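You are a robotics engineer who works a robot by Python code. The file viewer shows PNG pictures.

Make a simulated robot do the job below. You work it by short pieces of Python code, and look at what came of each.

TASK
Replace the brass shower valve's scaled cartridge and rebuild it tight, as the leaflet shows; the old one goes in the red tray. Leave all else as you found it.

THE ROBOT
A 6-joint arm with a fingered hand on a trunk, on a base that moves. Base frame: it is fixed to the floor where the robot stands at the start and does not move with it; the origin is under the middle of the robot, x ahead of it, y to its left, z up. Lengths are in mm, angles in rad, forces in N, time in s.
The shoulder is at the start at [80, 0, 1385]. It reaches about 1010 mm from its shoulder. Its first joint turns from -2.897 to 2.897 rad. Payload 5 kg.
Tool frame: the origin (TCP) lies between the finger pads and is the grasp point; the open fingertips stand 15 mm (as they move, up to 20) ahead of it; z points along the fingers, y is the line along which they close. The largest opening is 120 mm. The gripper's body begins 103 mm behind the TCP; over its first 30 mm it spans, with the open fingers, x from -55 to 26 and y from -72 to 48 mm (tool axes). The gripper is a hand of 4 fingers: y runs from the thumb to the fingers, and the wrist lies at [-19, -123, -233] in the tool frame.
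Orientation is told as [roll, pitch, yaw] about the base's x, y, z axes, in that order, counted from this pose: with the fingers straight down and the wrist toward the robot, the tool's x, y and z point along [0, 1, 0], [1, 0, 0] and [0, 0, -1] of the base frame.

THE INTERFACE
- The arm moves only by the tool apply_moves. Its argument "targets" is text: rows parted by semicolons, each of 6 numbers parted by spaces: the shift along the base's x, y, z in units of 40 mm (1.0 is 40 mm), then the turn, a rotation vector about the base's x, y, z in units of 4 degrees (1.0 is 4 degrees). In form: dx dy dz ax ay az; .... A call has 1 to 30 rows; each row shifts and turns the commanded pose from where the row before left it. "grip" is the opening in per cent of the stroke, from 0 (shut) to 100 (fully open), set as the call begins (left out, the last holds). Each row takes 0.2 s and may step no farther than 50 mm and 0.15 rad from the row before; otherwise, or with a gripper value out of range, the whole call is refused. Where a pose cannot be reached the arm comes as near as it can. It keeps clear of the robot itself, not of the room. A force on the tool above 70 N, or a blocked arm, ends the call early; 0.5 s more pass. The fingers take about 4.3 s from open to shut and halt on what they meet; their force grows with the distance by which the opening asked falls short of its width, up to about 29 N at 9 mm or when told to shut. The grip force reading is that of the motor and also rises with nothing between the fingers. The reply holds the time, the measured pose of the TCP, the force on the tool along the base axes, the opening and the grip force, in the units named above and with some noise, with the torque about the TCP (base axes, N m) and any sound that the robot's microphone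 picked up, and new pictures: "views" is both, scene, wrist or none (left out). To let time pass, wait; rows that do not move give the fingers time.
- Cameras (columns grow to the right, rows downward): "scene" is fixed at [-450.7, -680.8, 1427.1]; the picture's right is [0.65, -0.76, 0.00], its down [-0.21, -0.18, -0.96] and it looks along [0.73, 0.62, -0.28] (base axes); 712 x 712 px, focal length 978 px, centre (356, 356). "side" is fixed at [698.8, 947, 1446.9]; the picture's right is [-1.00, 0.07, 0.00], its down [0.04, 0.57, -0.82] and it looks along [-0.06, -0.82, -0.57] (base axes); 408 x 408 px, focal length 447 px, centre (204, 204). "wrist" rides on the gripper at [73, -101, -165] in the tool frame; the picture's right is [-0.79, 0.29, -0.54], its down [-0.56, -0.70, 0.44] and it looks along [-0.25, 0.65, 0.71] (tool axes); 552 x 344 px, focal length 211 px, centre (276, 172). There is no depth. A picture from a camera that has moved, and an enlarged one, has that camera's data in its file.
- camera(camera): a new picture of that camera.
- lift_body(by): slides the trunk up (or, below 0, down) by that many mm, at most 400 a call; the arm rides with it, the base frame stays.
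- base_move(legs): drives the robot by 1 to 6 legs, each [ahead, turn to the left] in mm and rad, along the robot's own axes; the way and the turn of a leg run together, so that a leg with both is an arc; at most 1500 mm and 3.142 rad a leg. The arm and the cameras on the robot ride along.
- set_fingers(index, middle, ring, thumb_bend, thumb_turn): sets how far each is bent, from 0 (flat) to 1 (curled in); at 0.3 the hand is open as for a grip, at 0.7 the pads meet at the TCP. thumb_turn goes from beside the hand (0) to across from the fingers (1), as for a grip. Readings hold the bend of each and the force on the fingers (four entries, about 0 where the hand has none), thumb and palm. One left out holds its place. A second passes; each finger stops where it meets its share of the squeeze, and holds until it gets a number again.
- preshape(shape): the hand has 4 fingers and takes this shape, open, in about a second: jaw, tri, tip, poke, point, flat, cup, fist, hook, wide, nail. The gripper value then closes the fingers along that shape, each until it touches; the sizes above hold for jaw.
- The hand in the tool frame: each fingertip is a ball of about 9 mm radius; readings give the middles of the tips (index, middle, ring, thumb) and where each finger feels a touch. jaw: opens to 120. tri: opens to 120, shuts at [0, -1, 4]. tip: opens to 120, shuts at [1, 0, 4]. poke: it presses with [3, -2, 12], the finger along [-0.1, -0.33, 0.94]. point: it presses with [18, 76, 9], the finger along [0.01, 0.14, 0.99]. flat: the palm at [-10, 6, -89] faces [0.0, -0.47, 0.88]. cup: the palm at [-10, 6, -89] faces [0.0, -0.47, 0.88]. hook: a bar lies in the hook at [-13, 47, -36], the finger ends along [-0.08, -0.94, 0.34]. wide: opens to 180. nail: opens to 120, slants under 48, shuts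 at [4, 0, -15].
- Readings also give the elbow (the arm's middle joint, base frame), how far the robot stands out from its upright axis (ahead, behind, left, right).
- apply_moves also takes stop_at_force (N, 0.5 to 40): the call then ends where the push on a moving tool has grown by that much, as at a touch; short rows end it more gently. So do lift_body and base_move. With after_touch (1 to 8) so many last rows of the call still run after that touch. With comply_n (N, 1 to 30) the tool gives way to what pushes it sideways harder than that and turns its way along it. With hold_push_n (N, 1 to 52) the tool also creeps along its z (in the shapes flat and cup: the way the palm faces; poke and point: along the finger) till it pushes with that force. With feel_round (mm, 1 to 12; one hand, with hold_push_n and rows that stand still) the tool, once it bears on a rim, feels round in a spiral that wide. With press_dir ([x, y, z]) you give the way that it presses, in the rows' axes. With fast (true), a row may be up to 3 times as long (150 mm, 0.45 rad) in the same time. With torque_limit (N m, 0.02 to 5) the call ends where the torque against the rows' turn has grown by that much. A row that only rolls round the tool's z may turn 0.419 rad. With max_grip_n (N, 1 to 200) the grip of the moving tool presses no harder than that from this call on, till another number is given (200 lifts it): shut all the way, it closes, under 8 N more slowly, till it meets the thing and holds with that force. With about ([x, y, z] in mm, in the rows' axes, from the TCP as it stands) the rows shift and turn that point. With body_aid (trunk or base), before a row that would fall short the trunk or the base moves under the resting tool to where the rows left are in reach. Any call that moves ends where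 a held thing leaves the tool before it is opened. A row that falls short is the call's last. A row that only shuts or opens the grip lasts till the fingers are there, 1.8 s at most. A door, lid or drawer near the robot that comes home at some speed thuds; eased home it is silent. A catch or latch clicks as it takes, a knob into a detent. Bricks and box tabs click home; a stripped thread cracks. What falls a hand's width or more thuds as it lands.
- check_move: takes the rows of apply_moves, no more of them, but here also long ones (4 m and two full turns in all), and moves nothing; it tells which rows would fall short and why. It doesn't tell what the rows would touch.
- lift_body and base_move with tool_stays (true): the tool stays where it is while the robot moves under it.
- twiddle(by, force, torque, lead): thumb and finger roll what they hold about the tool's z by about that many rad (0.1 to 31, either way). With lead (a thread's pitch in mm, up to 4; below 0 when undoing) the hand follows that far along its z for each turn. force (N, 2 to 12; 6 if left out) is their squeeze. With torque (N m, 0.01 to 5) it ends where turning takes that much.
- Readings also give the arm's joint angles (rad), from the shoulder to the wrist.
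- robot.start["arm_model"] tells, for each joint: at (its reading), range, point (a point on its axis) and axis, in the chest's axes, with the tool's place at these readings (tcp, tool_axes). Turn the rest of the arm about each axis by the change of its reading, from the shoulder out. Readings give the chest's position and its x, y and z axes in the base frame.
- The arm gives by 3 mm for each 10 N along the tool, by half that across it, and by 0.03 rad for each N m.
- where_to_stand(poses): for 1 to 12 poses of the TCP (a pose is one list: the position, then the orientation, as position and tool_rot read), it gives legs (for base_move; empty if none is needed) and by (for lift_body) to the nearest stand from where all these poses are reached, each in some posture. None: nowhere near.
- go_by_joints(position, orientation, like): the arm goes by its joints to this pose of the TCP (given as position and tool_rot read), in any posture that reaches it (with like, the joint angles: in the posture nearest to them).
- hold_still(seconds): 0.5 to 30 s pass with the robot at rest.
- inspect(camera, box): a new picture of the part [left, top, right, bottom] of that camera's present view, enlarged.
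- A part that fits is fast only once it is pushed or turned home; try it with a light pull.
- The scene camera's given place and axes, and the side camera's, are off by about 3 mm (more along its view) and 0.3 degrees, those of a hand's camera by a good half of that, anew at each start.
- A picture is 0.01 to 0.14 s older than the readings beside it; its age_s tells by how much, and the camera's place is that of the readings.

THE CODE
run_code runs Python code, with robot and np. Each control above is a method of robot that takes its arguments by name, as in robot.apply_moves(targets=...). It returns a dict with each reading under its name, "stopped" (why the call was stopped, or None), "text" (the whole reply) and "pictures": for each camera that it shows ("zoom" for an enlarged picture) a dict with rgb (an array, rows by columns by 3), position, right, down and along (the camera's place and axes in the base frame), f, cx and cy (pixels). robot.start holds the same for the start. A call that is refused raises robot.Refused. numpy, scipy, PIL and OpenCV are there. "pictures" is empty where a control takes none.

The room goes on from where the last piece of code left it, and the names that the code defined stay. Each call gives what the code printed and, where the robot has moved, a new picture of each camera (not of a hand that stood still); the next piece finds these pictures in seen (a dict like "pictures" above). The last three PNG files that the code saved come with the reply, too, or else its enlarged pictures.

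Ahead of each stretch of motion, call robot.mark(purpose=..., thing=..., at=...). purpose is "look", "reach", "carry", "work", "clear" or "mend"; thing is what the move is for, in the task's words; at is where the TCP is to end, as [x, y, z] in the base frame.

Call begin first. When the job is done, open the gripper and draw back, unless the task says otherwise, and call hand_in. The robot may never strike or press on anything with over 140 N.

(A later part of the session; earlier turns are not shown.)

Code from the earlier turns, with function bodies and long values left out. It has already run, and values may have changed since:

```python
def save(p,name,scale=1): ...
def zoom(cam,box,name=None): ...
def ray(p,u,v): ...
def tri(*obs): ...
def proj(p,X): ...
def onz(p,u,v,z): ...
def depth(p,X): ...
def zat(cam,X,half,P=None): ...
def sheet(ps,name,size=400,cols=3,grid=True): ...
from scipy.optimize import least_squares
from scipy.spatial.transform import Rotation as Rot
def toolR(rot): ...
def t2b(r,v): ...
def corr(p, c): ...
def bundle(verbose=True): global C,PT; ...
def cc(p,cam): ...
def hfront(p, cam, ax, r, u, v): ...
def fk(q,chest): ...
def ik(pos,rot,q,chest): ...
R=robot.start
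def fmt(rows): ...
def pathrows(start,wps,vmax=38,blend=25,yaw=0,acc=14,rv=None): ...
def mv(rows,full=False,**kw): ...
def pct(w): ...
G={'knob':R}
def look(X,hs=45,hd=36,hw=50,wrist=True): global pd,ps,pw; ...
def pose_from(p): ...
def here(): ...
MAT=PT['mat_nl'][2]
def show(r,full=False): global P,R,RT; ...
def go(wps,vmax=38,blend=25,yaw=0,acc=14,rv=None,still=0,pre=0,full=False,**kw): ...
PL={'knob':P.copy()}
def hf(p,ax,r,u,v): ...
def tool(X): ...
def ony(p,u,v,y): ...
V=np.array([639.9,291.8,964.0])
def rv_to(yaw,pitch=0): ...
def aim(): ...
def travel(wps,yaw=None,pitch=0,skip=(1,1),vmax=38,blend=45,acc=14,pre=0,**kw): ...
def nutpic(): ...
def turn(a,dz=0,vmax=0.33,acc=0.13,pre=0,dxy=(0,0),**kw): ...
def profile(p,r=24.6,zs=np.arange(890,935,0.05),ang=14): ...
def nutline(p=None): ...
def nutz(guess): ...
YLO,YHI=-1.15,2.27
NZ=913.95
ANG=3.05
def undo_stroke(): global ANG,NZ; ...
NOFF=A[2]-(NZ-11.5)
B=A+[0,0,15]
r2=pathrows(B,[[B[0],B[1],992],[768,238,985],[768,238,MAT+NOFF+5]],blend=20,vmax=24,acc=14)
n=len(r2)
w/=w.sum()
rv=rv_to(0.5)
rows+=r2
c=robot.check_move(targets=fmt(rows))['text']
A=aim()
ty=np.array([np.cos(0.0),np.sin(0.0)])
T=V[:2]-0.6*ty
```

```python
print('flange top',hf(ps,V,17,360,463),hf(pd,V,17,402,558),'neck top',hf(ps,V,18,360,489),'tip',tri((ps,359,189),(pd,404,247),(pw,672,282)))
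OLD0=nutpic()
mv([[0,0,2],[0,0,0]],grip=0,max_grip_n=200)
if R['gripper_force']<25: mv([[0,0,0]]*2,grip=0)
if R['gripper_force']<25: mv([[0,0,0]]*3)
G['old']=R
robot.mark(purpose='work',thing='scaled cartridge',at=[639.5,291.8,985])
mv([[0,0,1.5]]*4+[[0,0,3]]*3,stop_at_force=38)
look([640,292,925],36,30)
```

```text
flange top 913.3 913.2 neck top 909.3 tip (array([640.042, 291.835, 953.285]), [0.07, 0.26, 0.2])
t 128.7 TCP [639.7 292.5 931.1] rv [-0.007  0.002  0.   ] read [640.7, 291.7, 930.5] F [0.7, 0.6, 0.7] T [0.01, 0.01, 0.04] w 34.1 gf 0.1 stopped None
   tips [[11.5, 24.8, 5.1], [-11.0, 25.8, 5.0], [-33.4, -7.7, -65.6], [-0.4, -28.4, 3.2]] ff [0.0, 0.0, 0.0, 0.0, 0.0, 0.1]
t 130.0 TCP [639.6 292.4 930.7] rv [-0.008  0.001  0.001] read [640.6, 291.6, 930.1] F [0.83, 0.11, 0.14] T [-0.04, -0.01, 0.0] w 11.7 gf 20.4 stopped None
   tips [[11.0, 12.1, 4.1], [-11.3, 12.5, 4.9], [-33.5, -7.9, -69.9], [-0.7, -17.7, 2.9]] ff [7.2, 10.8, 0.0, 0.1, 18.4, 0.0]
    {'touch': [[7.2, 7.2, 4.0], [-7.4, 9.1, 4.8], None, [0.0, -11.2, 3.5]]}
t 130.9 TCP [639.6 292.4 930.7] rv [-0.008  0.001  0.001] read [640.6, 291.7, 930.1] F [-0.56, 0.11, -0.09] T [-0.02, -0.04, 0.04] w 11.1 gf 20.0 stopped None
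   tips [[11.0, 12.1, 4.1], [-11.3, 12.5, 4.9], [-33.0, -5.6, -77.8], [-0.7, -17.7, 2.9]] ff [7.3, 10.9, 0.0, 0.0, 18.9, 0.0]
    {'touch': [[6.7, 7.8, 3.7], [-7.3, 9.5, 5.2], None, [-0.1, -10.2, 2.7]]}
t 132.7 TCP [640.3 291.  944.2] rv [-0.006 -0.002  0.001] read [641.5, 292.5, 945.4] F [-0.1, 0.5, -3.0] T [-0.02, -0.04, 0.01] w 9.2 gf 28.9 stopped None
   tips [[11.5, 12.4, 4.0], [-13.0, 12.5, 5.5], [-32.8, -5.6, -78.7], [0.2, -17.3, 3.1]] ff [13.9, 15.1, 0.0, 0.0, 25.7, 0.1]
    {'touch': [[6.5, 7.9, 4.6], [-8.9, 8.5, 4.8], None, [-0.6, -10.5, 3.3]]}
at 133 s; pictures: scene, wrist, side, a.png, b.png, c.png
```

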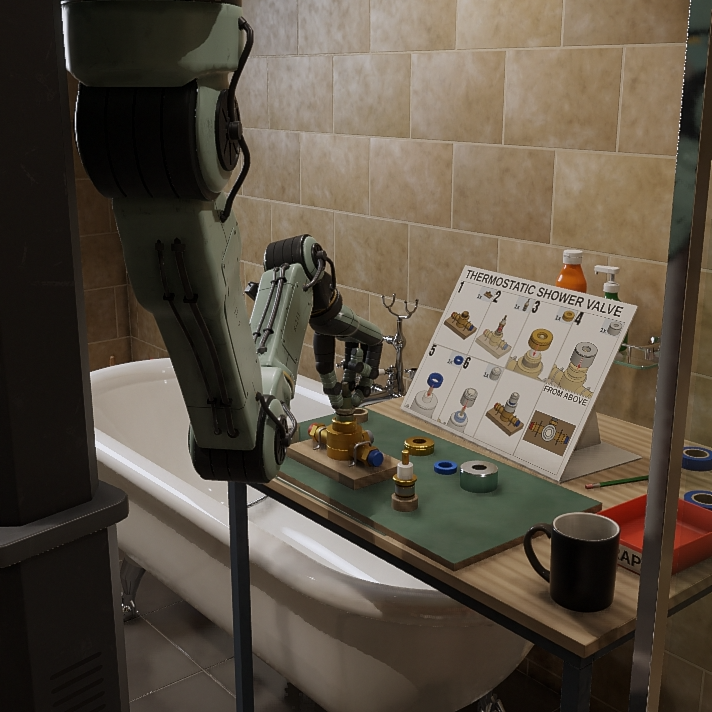

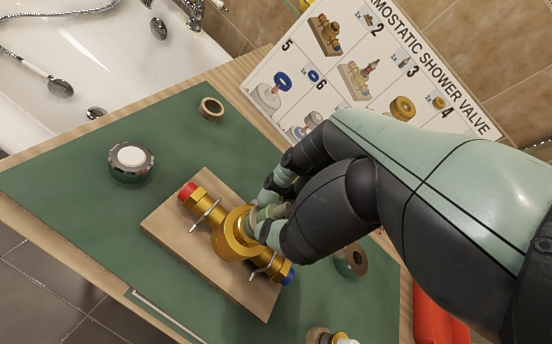

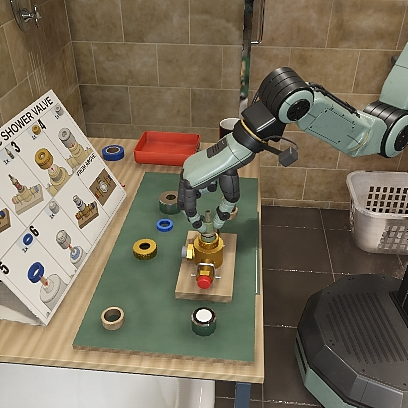

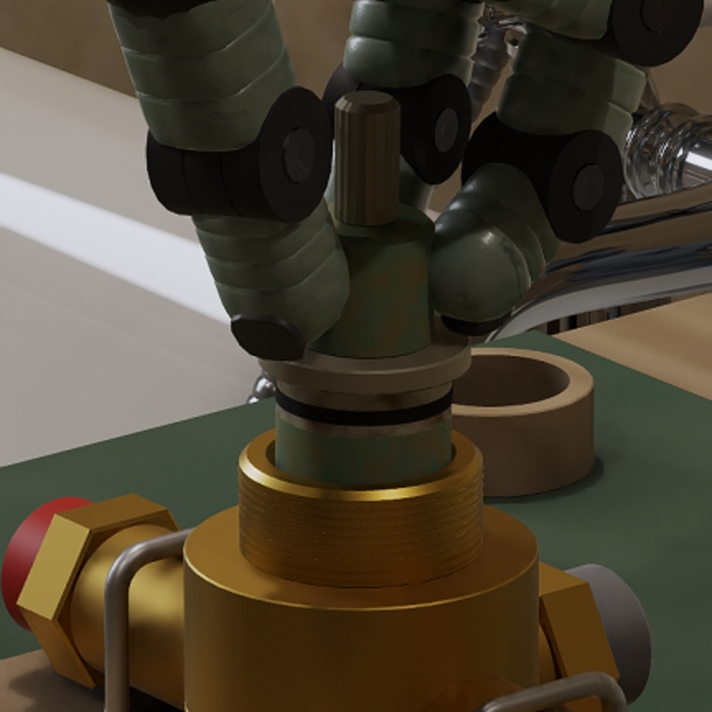

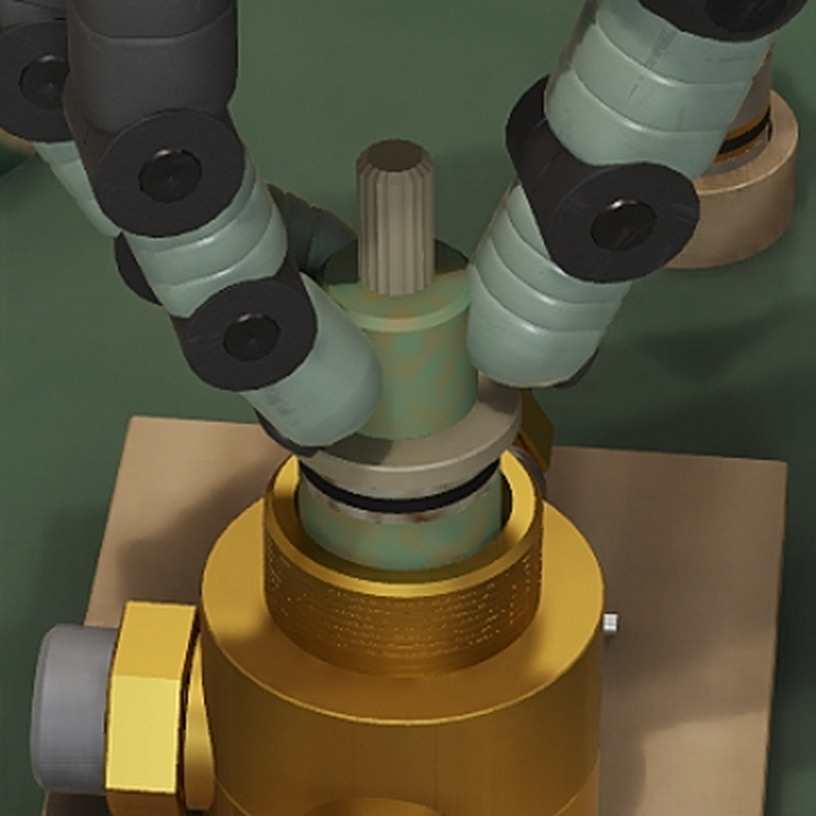

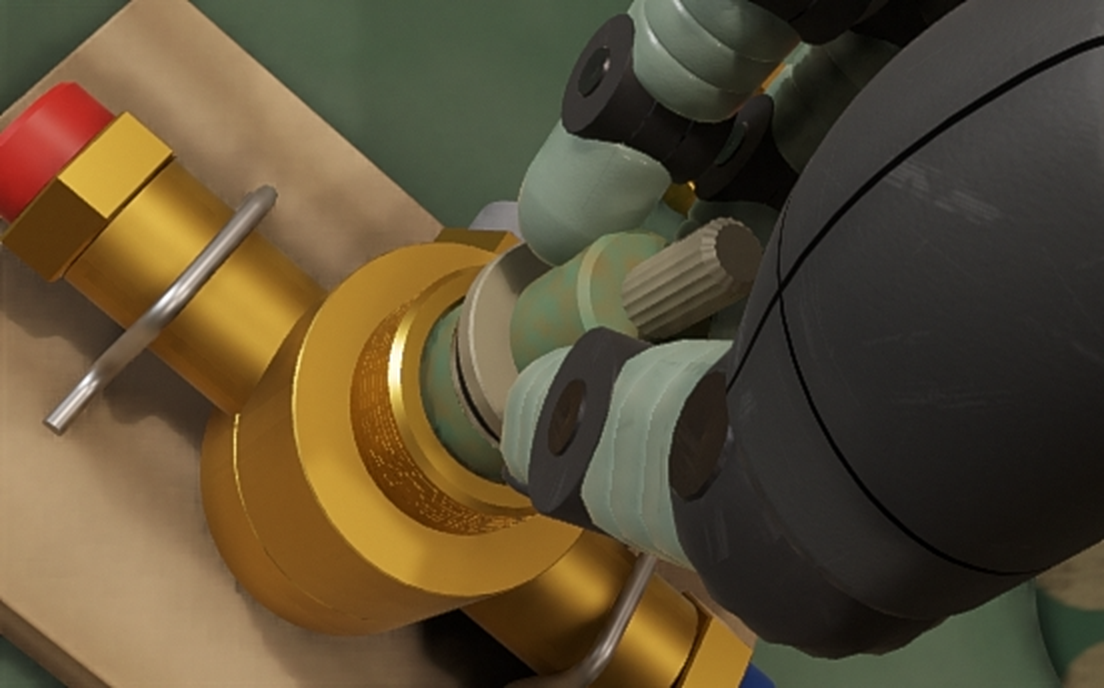

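```python
mv([[-0.15,0,5]]*4+[[0,0,5]]*4,stop_at_force=25)
look([640,292,950],45,40,wrist=False)
zt=cc(zoom('side',[120,105,260,245]),'side');zs=cc(zoom('scene',[512,440,712,640]),'scene')
TBL=MAT-12
print('tray bottom near-left',onz(zt,92/2,336/2,TBL),'near right',onz(zt,428/2,360/2,TBL))
for z in (852,856,860):
    print(z,[onz(zt,u/2,v/2,z)[:2].round() for u,v in [(79,264),(432,291),(469,172),(146,151)]], onz(zs,556,400,z)[:2].round())
```

```text
t 134.7 TCP [638.9 292.2 985.5] rv [-0.007  0.001 -0.   ] read [638.3, 291.3, 985.7] F [-0.3, -0.3, -0.5] T [0.01, 0.0, -0.01] w 9.2 gf 29.1 stopped None
   tips [[11.2, 12.0, 4.2], [-11.3, 13.7, 5.0], [-32.8, -5.6, -78.7], [0.2, -17.3, 3.1]] ff [15.6, 20.6, 0.0, 0.1, 26.1, 0.0]
    {'touch': [[7.5, 8.4, 3.5], [-7.5, 9.1, 6.3], None, [-0.4, -9.6, 3.1]], 'heard': 'pop'}
tray bottom near-left [ 807.629 -161.746  818.712] near right [ 647.013 -127.405  818.712]
852 [array([ 812., -173.]), array([ 644., -134.]), array([ 619., -258.]), array([ 784., -294.])] [ 651. -244.]
856 [array([ 811., -165.]), array([ 645., -127.]), array([ 619., -250.]), array([ 783., -286.])] [ 643. -247.]
860 [array([ 810., -158.]), array([ 645., -120.]), array([ 620., -242.]), array([ 783., -278.])] [ 636. -250.]
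at 135 s; pictures: scene, wrist, side, a.png, b.png
```

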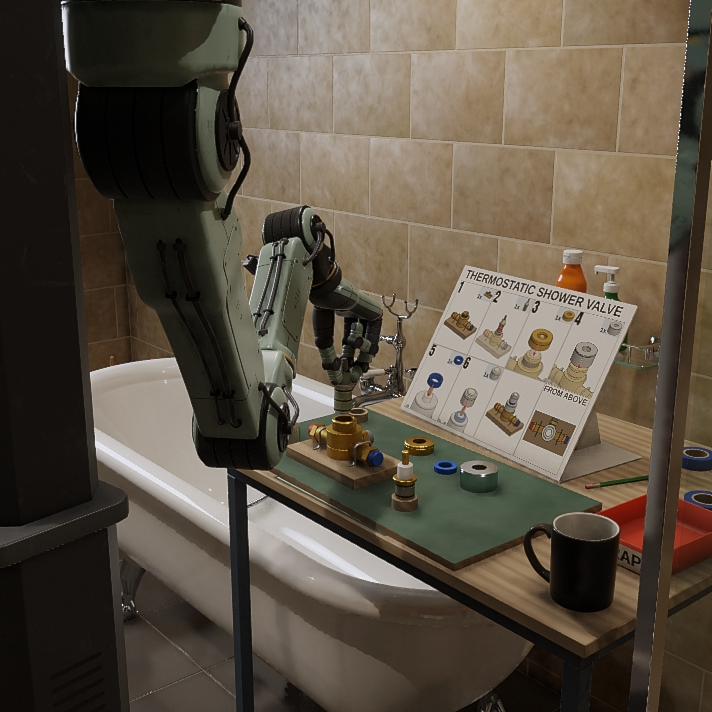

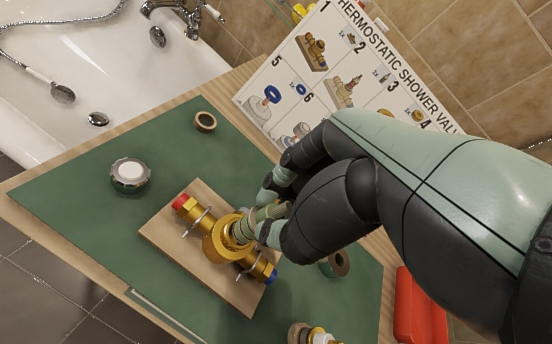

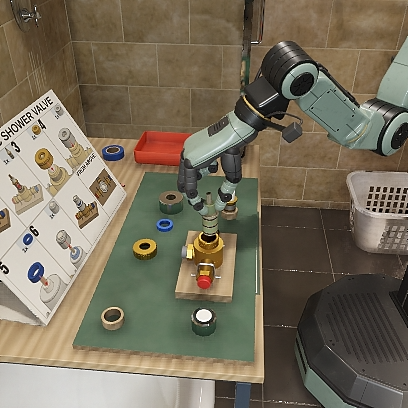

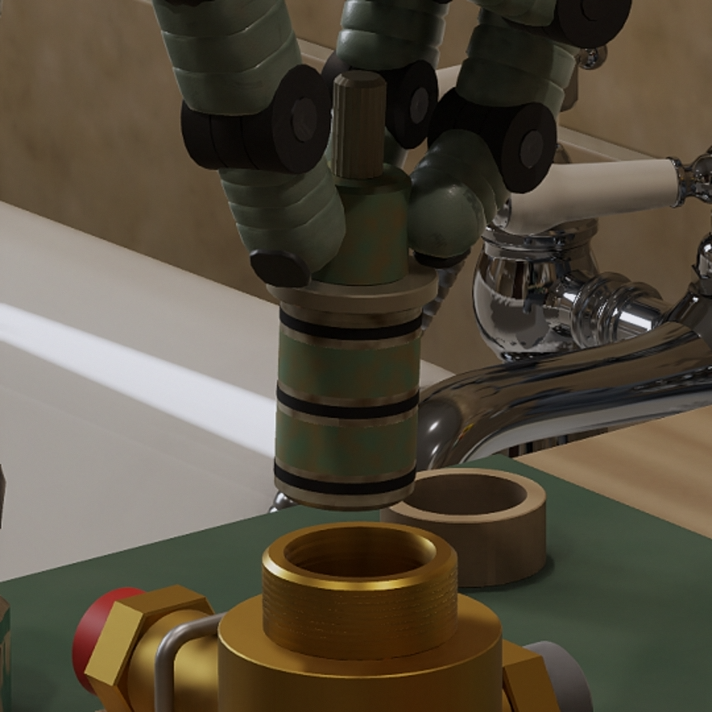

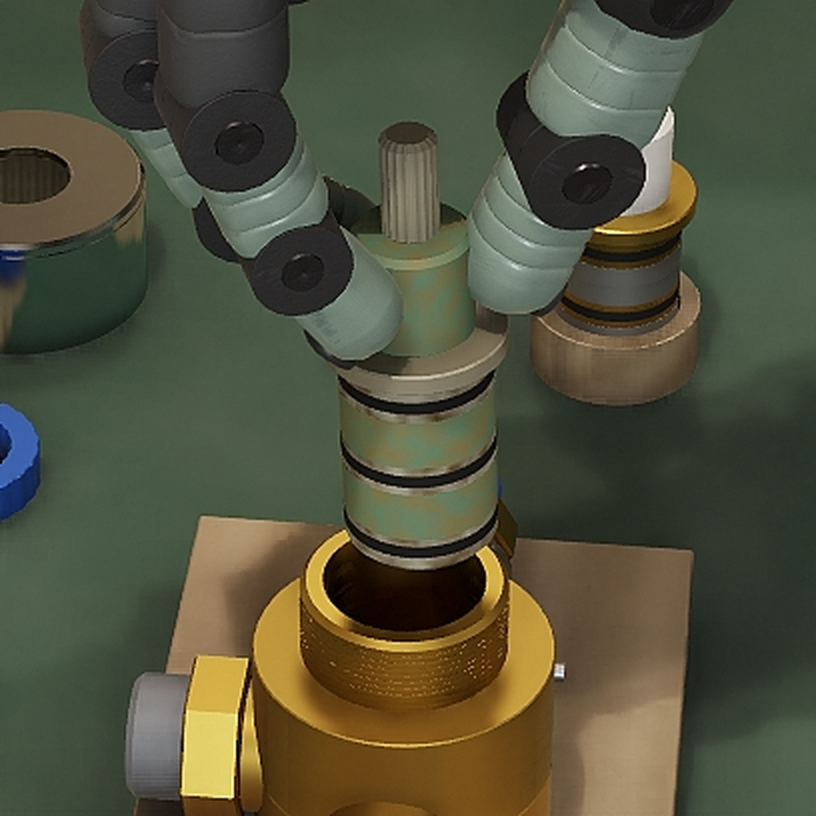

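```python
X,e=tri((ps,361,77),(pd,408,133));print('tip',X,e)
print('bore',tri((ps,360,551),(pd,405,579)))
BORE=tri((ps,360,551),(pd,405,579))[0]
off=aim()[2]-(X[2]-86);print(off)
robot.mark(purpose='carry',thing='scaled cartridge',at=[708,-197,822+off])
travel([[708,-197,988],[708,-197,822+off+6]],yaw=-0.6,skip=(2,3),blend=60,vmax=42)
mv([[0,0,-1.5]]*8,stop_at_force=3)
look([708,-197,860],70,40)
```

```text
tip [ 639.889  290.624 1008.059] [0.11, 0.11]
bore (array([639.785, 291.451, 909.275]), [0.01, 0.01])
63.4692680888885
t 138.5 TCP [ 707.8 -196.3  890.3] rv [ 0.009 -0.002 -0.603] read [708.0, -197.7, 891.2] F [0.6, -0.5, -1.7] T [-0.01, -0.02, 0.02] w 9.2 gf 29.0 stopped None
   tips [[11.2, 12.0, 4.2], [-11.3, 13.7, 5.0], [-32.8, -5.6, -78.7], [0.2, -17.3, 3.1]] ff [15.6, 20.3, 0.1, 0.1, 26.2, 0.1]
    {'touch': [[7.9, 7.4, 3.1], [-7.4, 8.9, 6.0], None, [0.1, -9.8, 3.5]]}
t 140.2 TCP [ 706.2 -197.1  885.9] rv [ 0.007 -0.003 -0.601] read [707.7, -197.6, 887.3] F [-0.8, 0.4, 0.7] T [-0.03, 0.0, 0.0] w 8.4 gf 29.3 stopped stopped in row 6: the force on the tool changed by as much as was asked; the commanded pose now lies on the row's line, as far along as the tool got
   tips [[11.2, 12.0, 4.2], [-11.3, 13.7, 5.0], [-32.8, -5.6, -78.7], [0.2, -17.3, 3.1]] ff [16.5, 19.7, 0.0, 0.0, 27.0, 0.1]
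    {'touch': [[7.9, 8.2, 3.7], [-7.0, 8.8, 5.1], None, [-0.1, -9.3, 3.1]]}
at 140 s; pictures: scene, wrist, side, a.png, b.png, c.png
```

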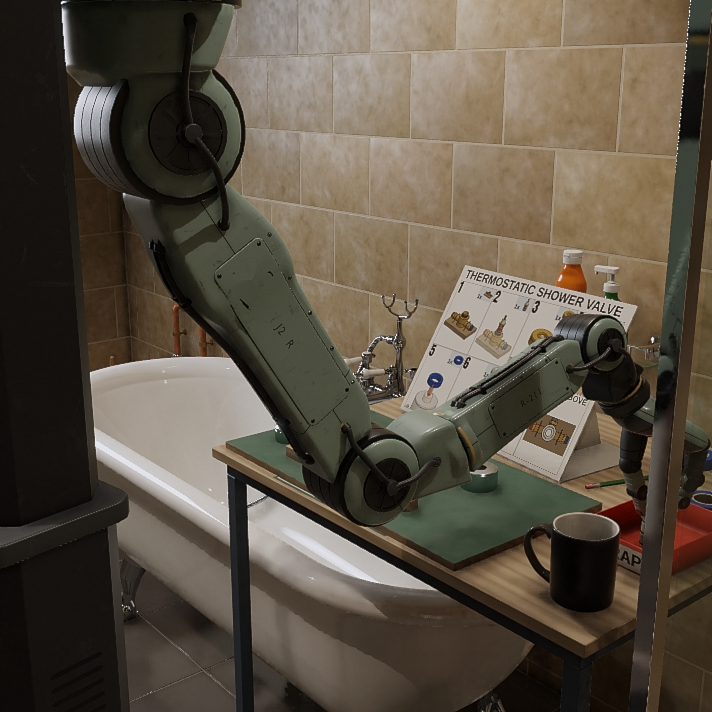

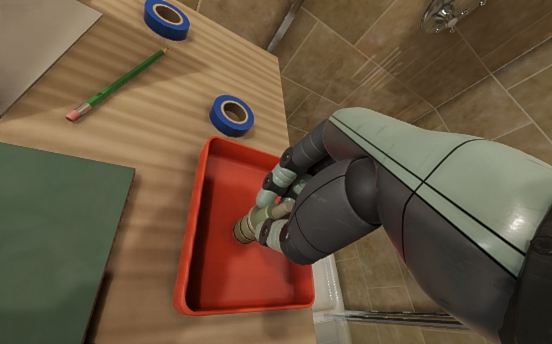

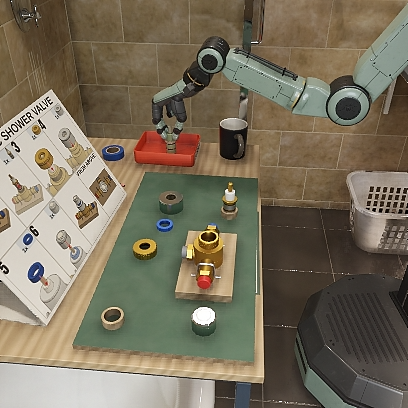

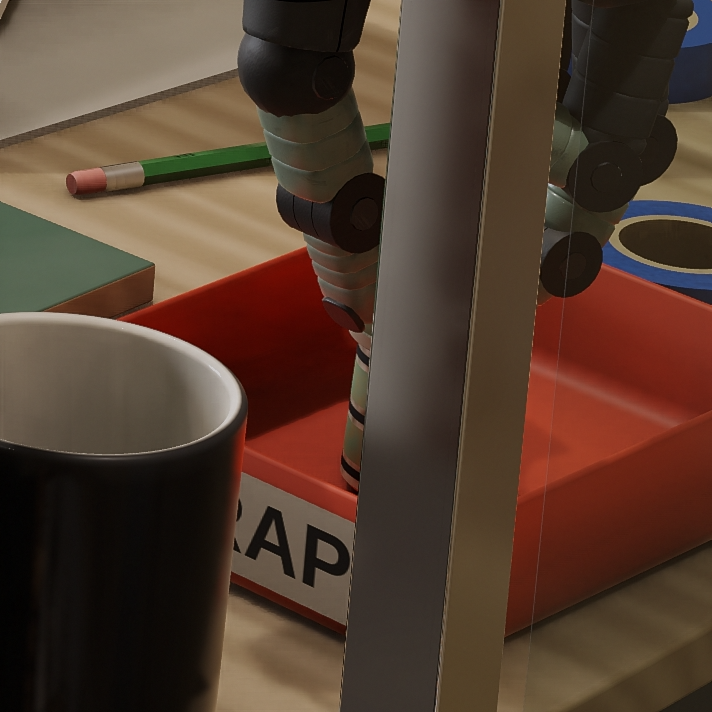

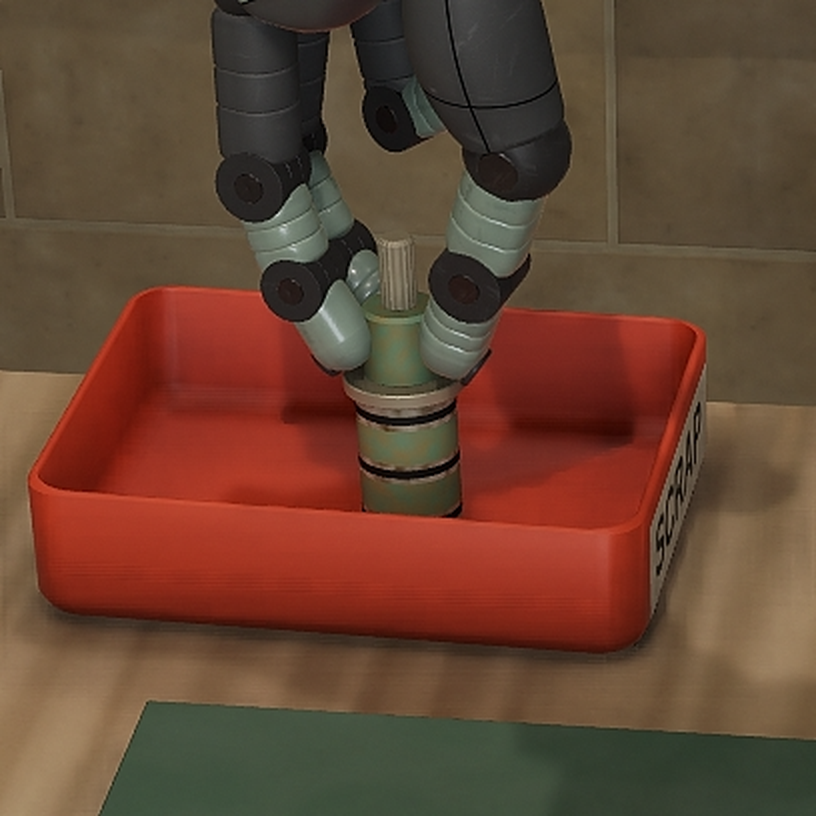

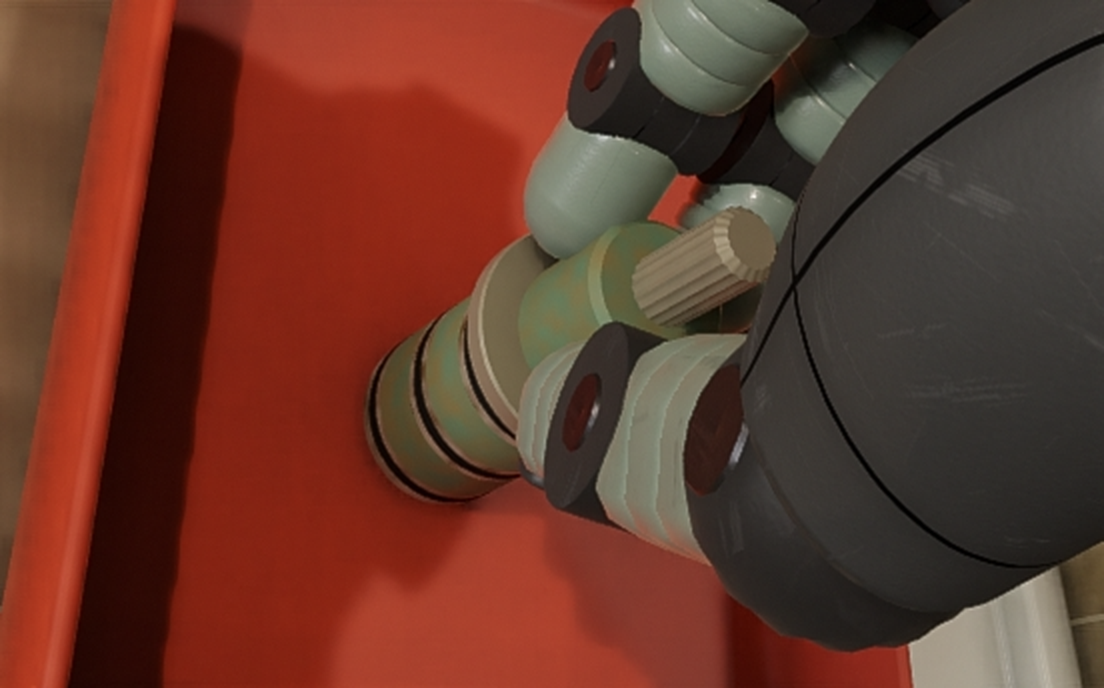

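```python
robot.mark(purpose='clear',thing='scaled cartridge',at=[707,-197,955])
mv([[0,0,0]],grip=pct(38))
A=aim()
robot.mark(purpose='reach',thing='new cartridge',at=[577.8,120.3,894.3])
travel([[A[0],A[1],968],[577.8,120.3,960],[577.8,120.3,894.5]],yaw=0,skip=(3,2),blend=36,vmax=42)
look([577.5,120,880],40,30)
```

```text
t 141.7 TCP [ 706.2 -197.3  885.7] rv [ 0.007 -0.002 -0.601] read [707.8, -197.7, 887.1] F [-0.4, 0.14, 0.35] T [-0.02, 0.0, 0.01] w 39.0 gf 0.1 stopped None
   tips [[11.2, 27.8, 5.3], [-12.0, 28.5, 4.3], [-32.8, -7.2, -65.9], [0.1, -29.0, 3.0]] ff [0.2, 0.0, 0.0, 0.1, 0.0, 0.0]
t 145.1 TCP [577.4 120.7 891.8] rv [-0.004  0.001  0.002] read [579.0, 121.2, 893.8] F [0.2, 0.2, 0.1] T [0.04, 0.02, 0.03] w 39.1 gf 0.1 stopped None
   tips [[11.2, 27.8, 5.3], [-12.0, 28.5, 4.3], [-32.8, -7.2, -65.9], [0.1, -29.0, 3.0]] ff [0.0, 0.1, 0.1, 0.0, 0.0, 0.0]
at 145 s; pictures: scene, wrist, side, a.png, b.png, c.png
```

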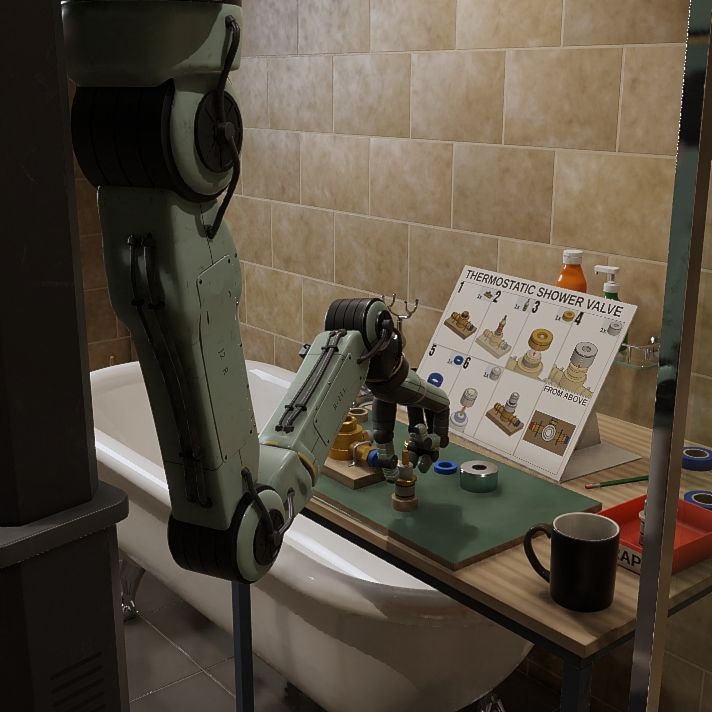

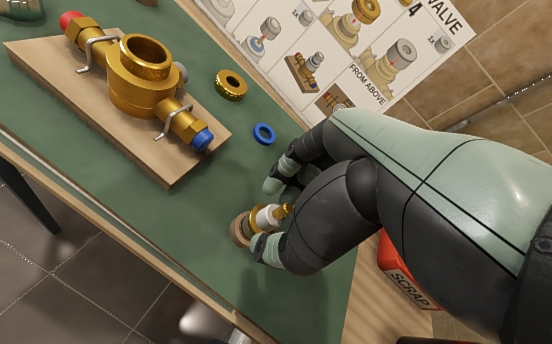

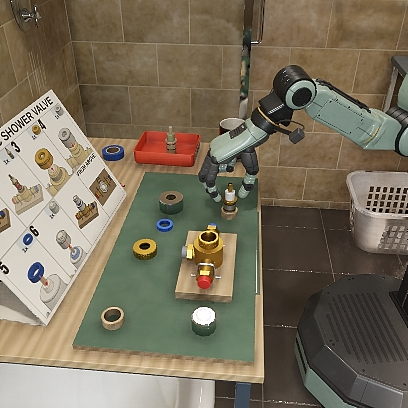

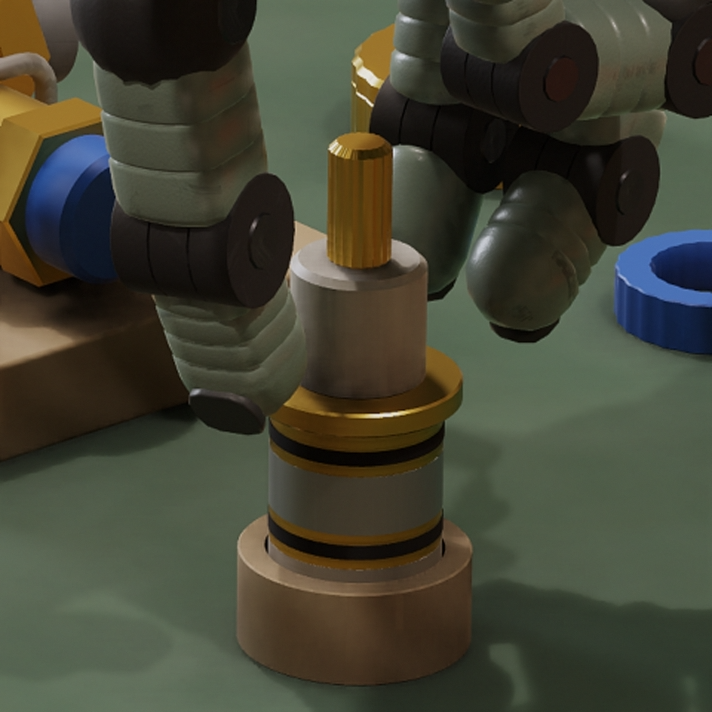

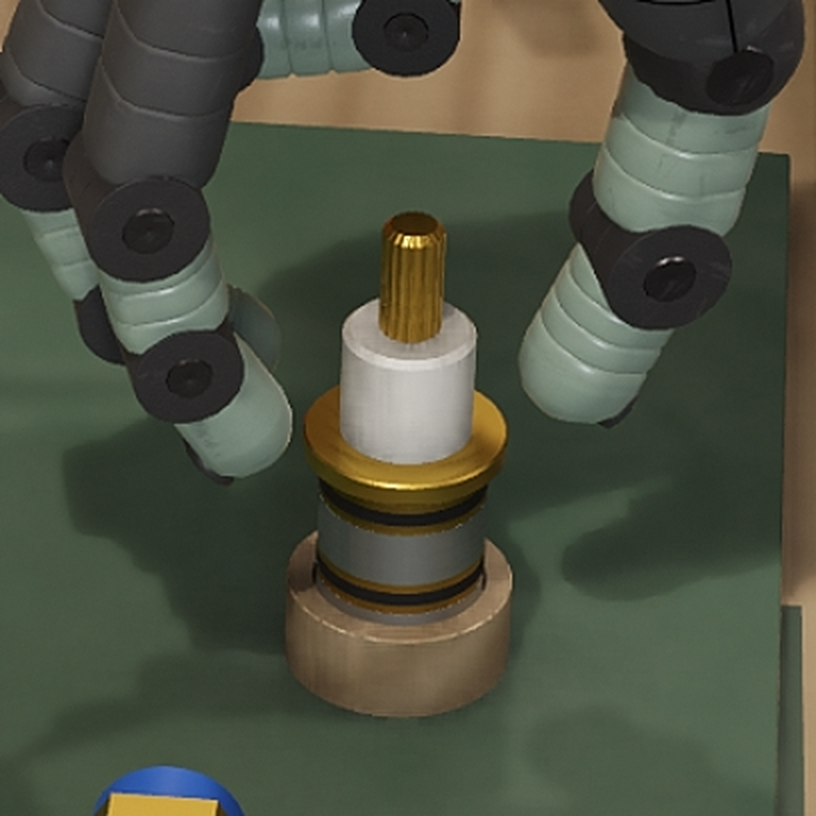

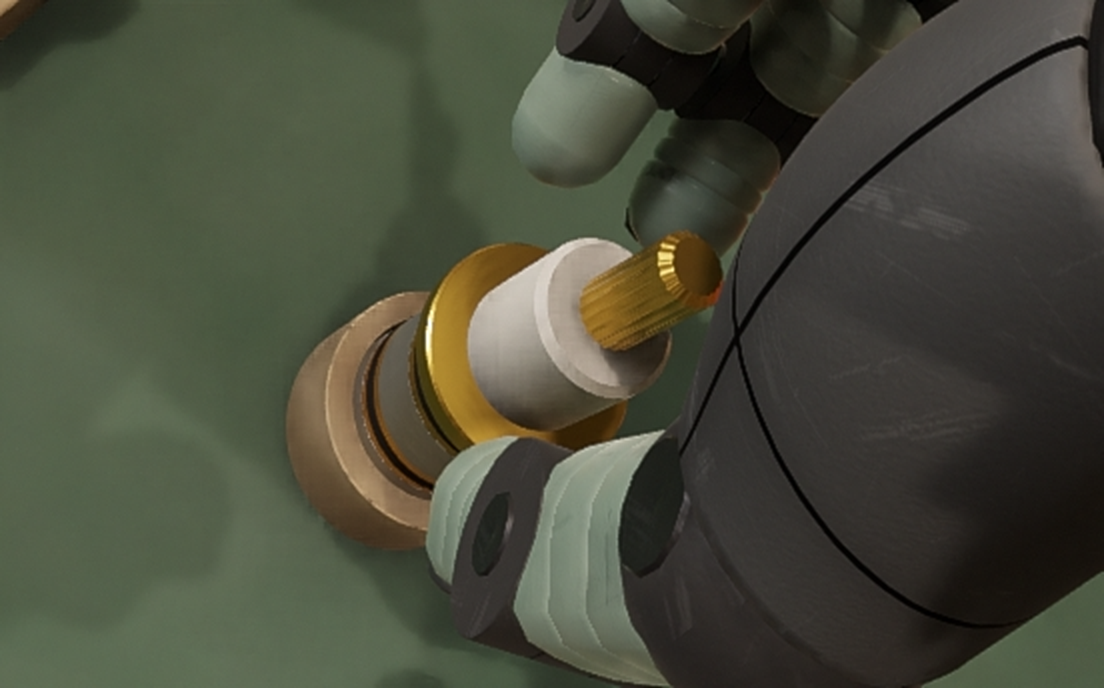

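```python
i_=tri((pd,239,427),(pw,566,132))[0];m_=tri((ps,521,273),(pd,233,337))[0];t_=tri((ps,252,362),(pd,573,369))[0]
print(i_,m_,t_,'nail',tri((ps,243,434),(pd,610,425))[0],tri((ps,523,342),(pd,222,392))[0],aim())
zc=(i_[2]+m_[2]+t_[2])/3
dz=float(np.clip(889.5-zc,-1,2));print(dz)
mv([[0,0,dz]],grip=pct(26),max_grip_n=20)
mv([[0,0,0]],grip=0,max_grip_n=20)
G['new']=R
A=aim()
robot.mark(purpose='carry',thing='new cartridge',at=[640.5,291.6,931])
mv([[0,0,3],[0,0,6],[0,0,7],[0,0,7]],stop_at_force=15)
look([577.5,120,890],45,34)
```

```text
[606.228 131.692 886.23 ] [605.407 108.479 889.117] [550.173 120.063 887.921] nail [544.378 118.763 876.883] [606.536 108.019 877.277] [578.138 119.808 894.328]
1.7440863485732052
t 145.7 TCP [577.9 120.6 895.2] rv [-0.004 -0.001  0.001] read [579.4, 120.2, 895.0] F [0.2, 0.3, -0.3] T [0.01, -0.02, 0.01] w 30.0 gf 0.1 stopped None
   tips [[11.9, 23.7, 5.3], [-11.7, 23.0, 3.8], [-32.8, -7.2, -65.9], [-0.1, -23.6, 2.8]] ff [0.1, 0.1, 0.1, 0.0, 0.1, 0.0]
t 147.2 TCP [577.8 120.6 895. ] rv [-0.004 -0.     0.001] read [579.3, 120.2, 894.7] F [-0.17, 0.06, 0.23] T [0.02, -0.02, 0.01] w 13.1 gf 20.0 stopped None
   tips [[11.8, 13.3, 4.5], [-12.2, 13.9, 3.9], [-32.5, -8.4, -70.7], [-0.3, -16.8, 3.4]] ff [7.5, 8.3, 0.0, 0.1, 17.6, 0.0]
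    {'touch': [[7.5, 8.1, 4.2], [-7.1, 9.3, 4.2], None, [0.0, -9.8, 3.5]]}
t 148.5 TCP [578.4 120.9 918.5] rv [-0.004 -0.003  0.   ] read [578.6, 120.2, 918.9] F [-0.1, -0.3, -0.8] T [-0.01, 0.0, 0.03] w 12.3 gf 19.6 stopped None
   tips [[11.2, 12.9, 5.2], [-12.2, 13.9, 3.9], [-33.0, -5.0, -77.7], [-0.3, -16.8, 3.4]] ff [9.1, 9.7, 0.0, 0.0, 17.3, 0.0]
    {'touch': [[6.8, 8.1, 5.1], [-7.5, 10.0, 4.3], None, [0.0, -11.0, 3.6]]}
at 149 s; pictures: scene, wrist, side, a.png, b.png, c.png
```

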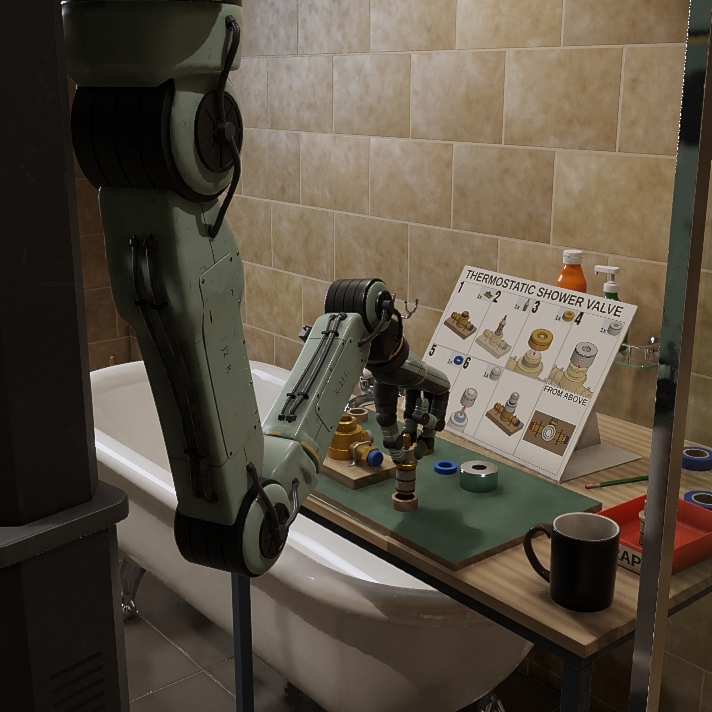

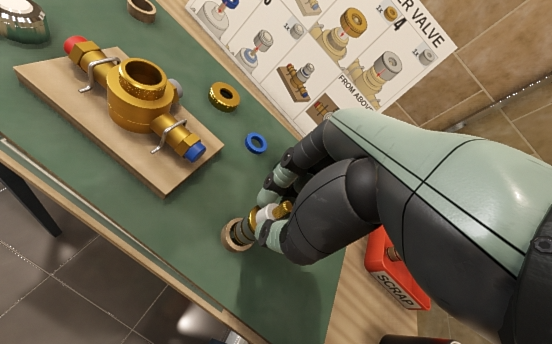

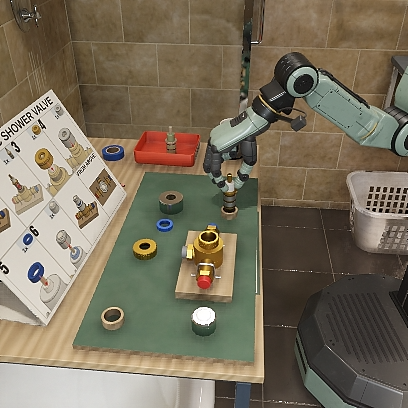

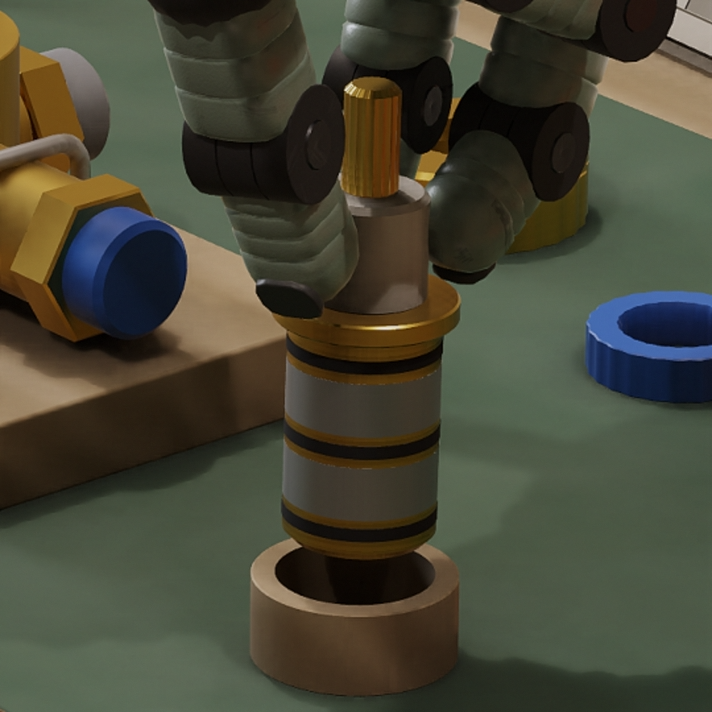

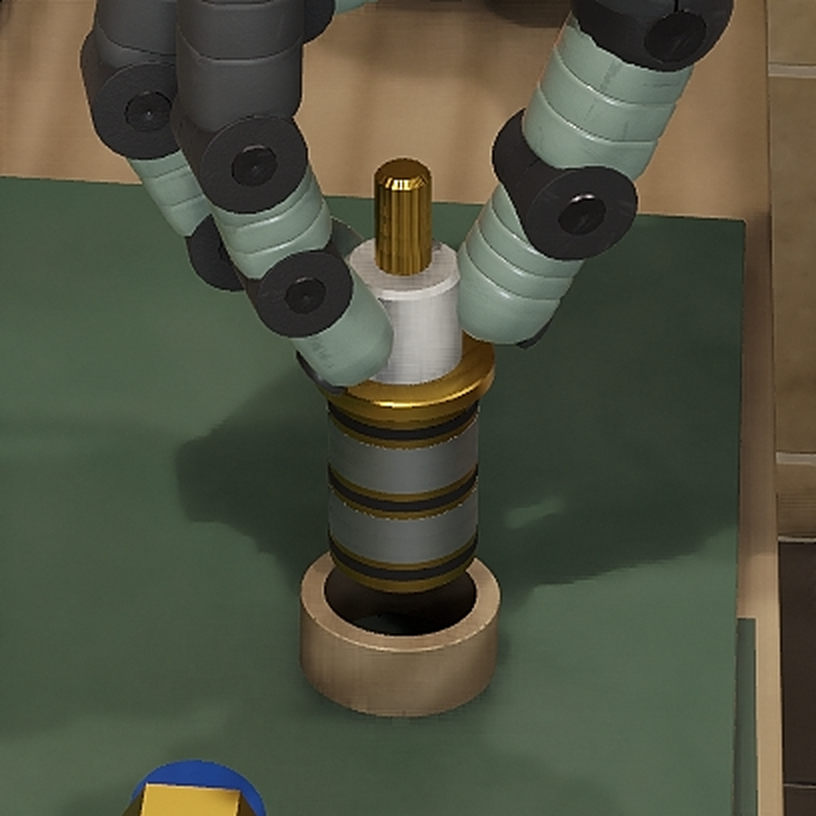

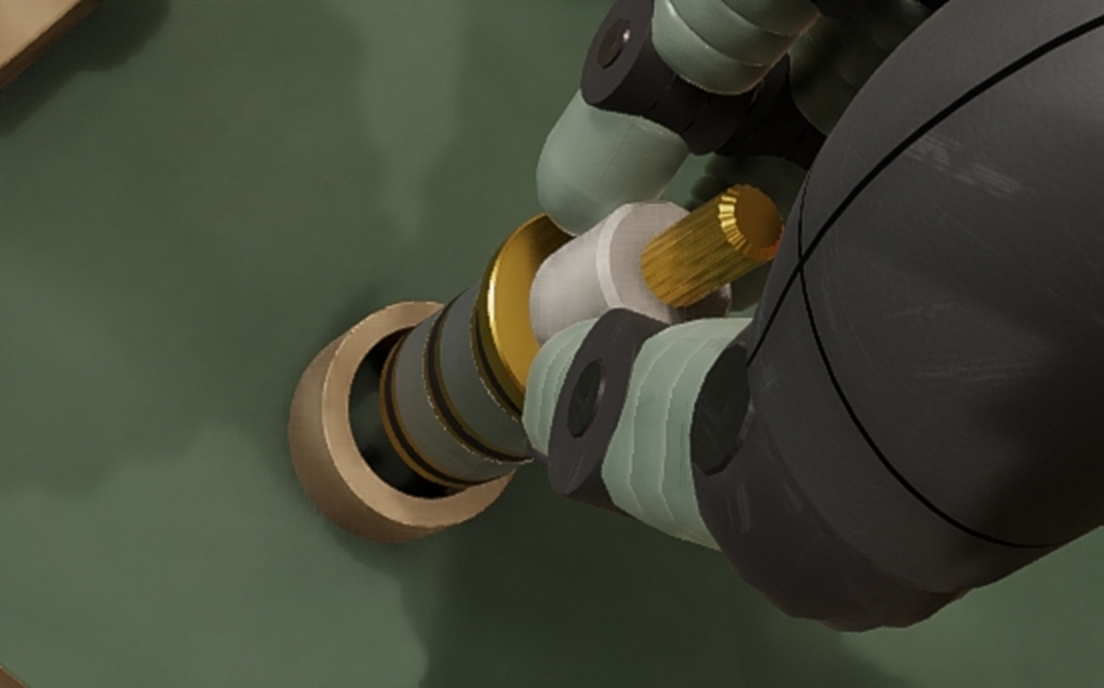

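```python
def axy(us,ud,z):
    # xy of a point at height z seen in columns us (scene) and ud (side)
    r=least_squares(lambda x:[proj(ps,[x[0],x[1],z])[0]-us,proj(pd,[x[0],x[1],z])[0]-ud],[640,290]);return np.r_[r.x,z]
tip=tri((ps,372,83),(pd,403,168))[0]
top=axy(371.8,403,tip[2]-3);bot=axy(359,403.5,tip[2]-83)
ax=(top-bot)/np.linalg.norm(top-bot);bot=bot-ax*3
rv=np.cross(ax,[0,0,1]);print(tip,top,bot,rv)
A=aim();rel=Rot.from_rotvec(rv).apply(bot-A);print(rel)
VB=np.array([639.8,291.6])
T=np.r_[VB,915]-rel
rows=pathrows(A,[[A[0]+5,A[1]+14,T[2]+14],[T[0],T[1],T[2]+14],T],blend=40,vmax=34,acc=10,rv=rv)
show(robot.apply_moves(targets=fmt(rows)))
look([640,292,950],42,36)
```

```text
[580.173 119.69  941.501] [580.244 119.889 938.501] [577.159 119.118 855.503] [ 0.009 -0.037  0.   ]
[  1.075  -0.334 -63.66 ]
t 151.1 TCP [637.4 291.3 977.7] rv [ 0.008 -0.034  0.004] read [637.9, 291.7, 977.6] F [0.1, 0.0, -1.6] T [0.02, 0.02, -0.02] w 12.3 gf 20.4 stopped None
   tips [[11.2, 12.9, 5.2], [-12.2, 13.9, 3.9], [-33.0, -5.0, -77.7], [-0.3, -16.8, 3.4]] ff [8.9, 9.5, 0.0, 0.0, 17.3, 0.0]
    {'touch': [[7.6, 7.6, 6.0], [-6.8, 10.2, 3.9], None, [-0.2, -9.5, 3.0]]}
at 151 s; pictures: scene, wrist, side, a.png, b.png, c.png
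```

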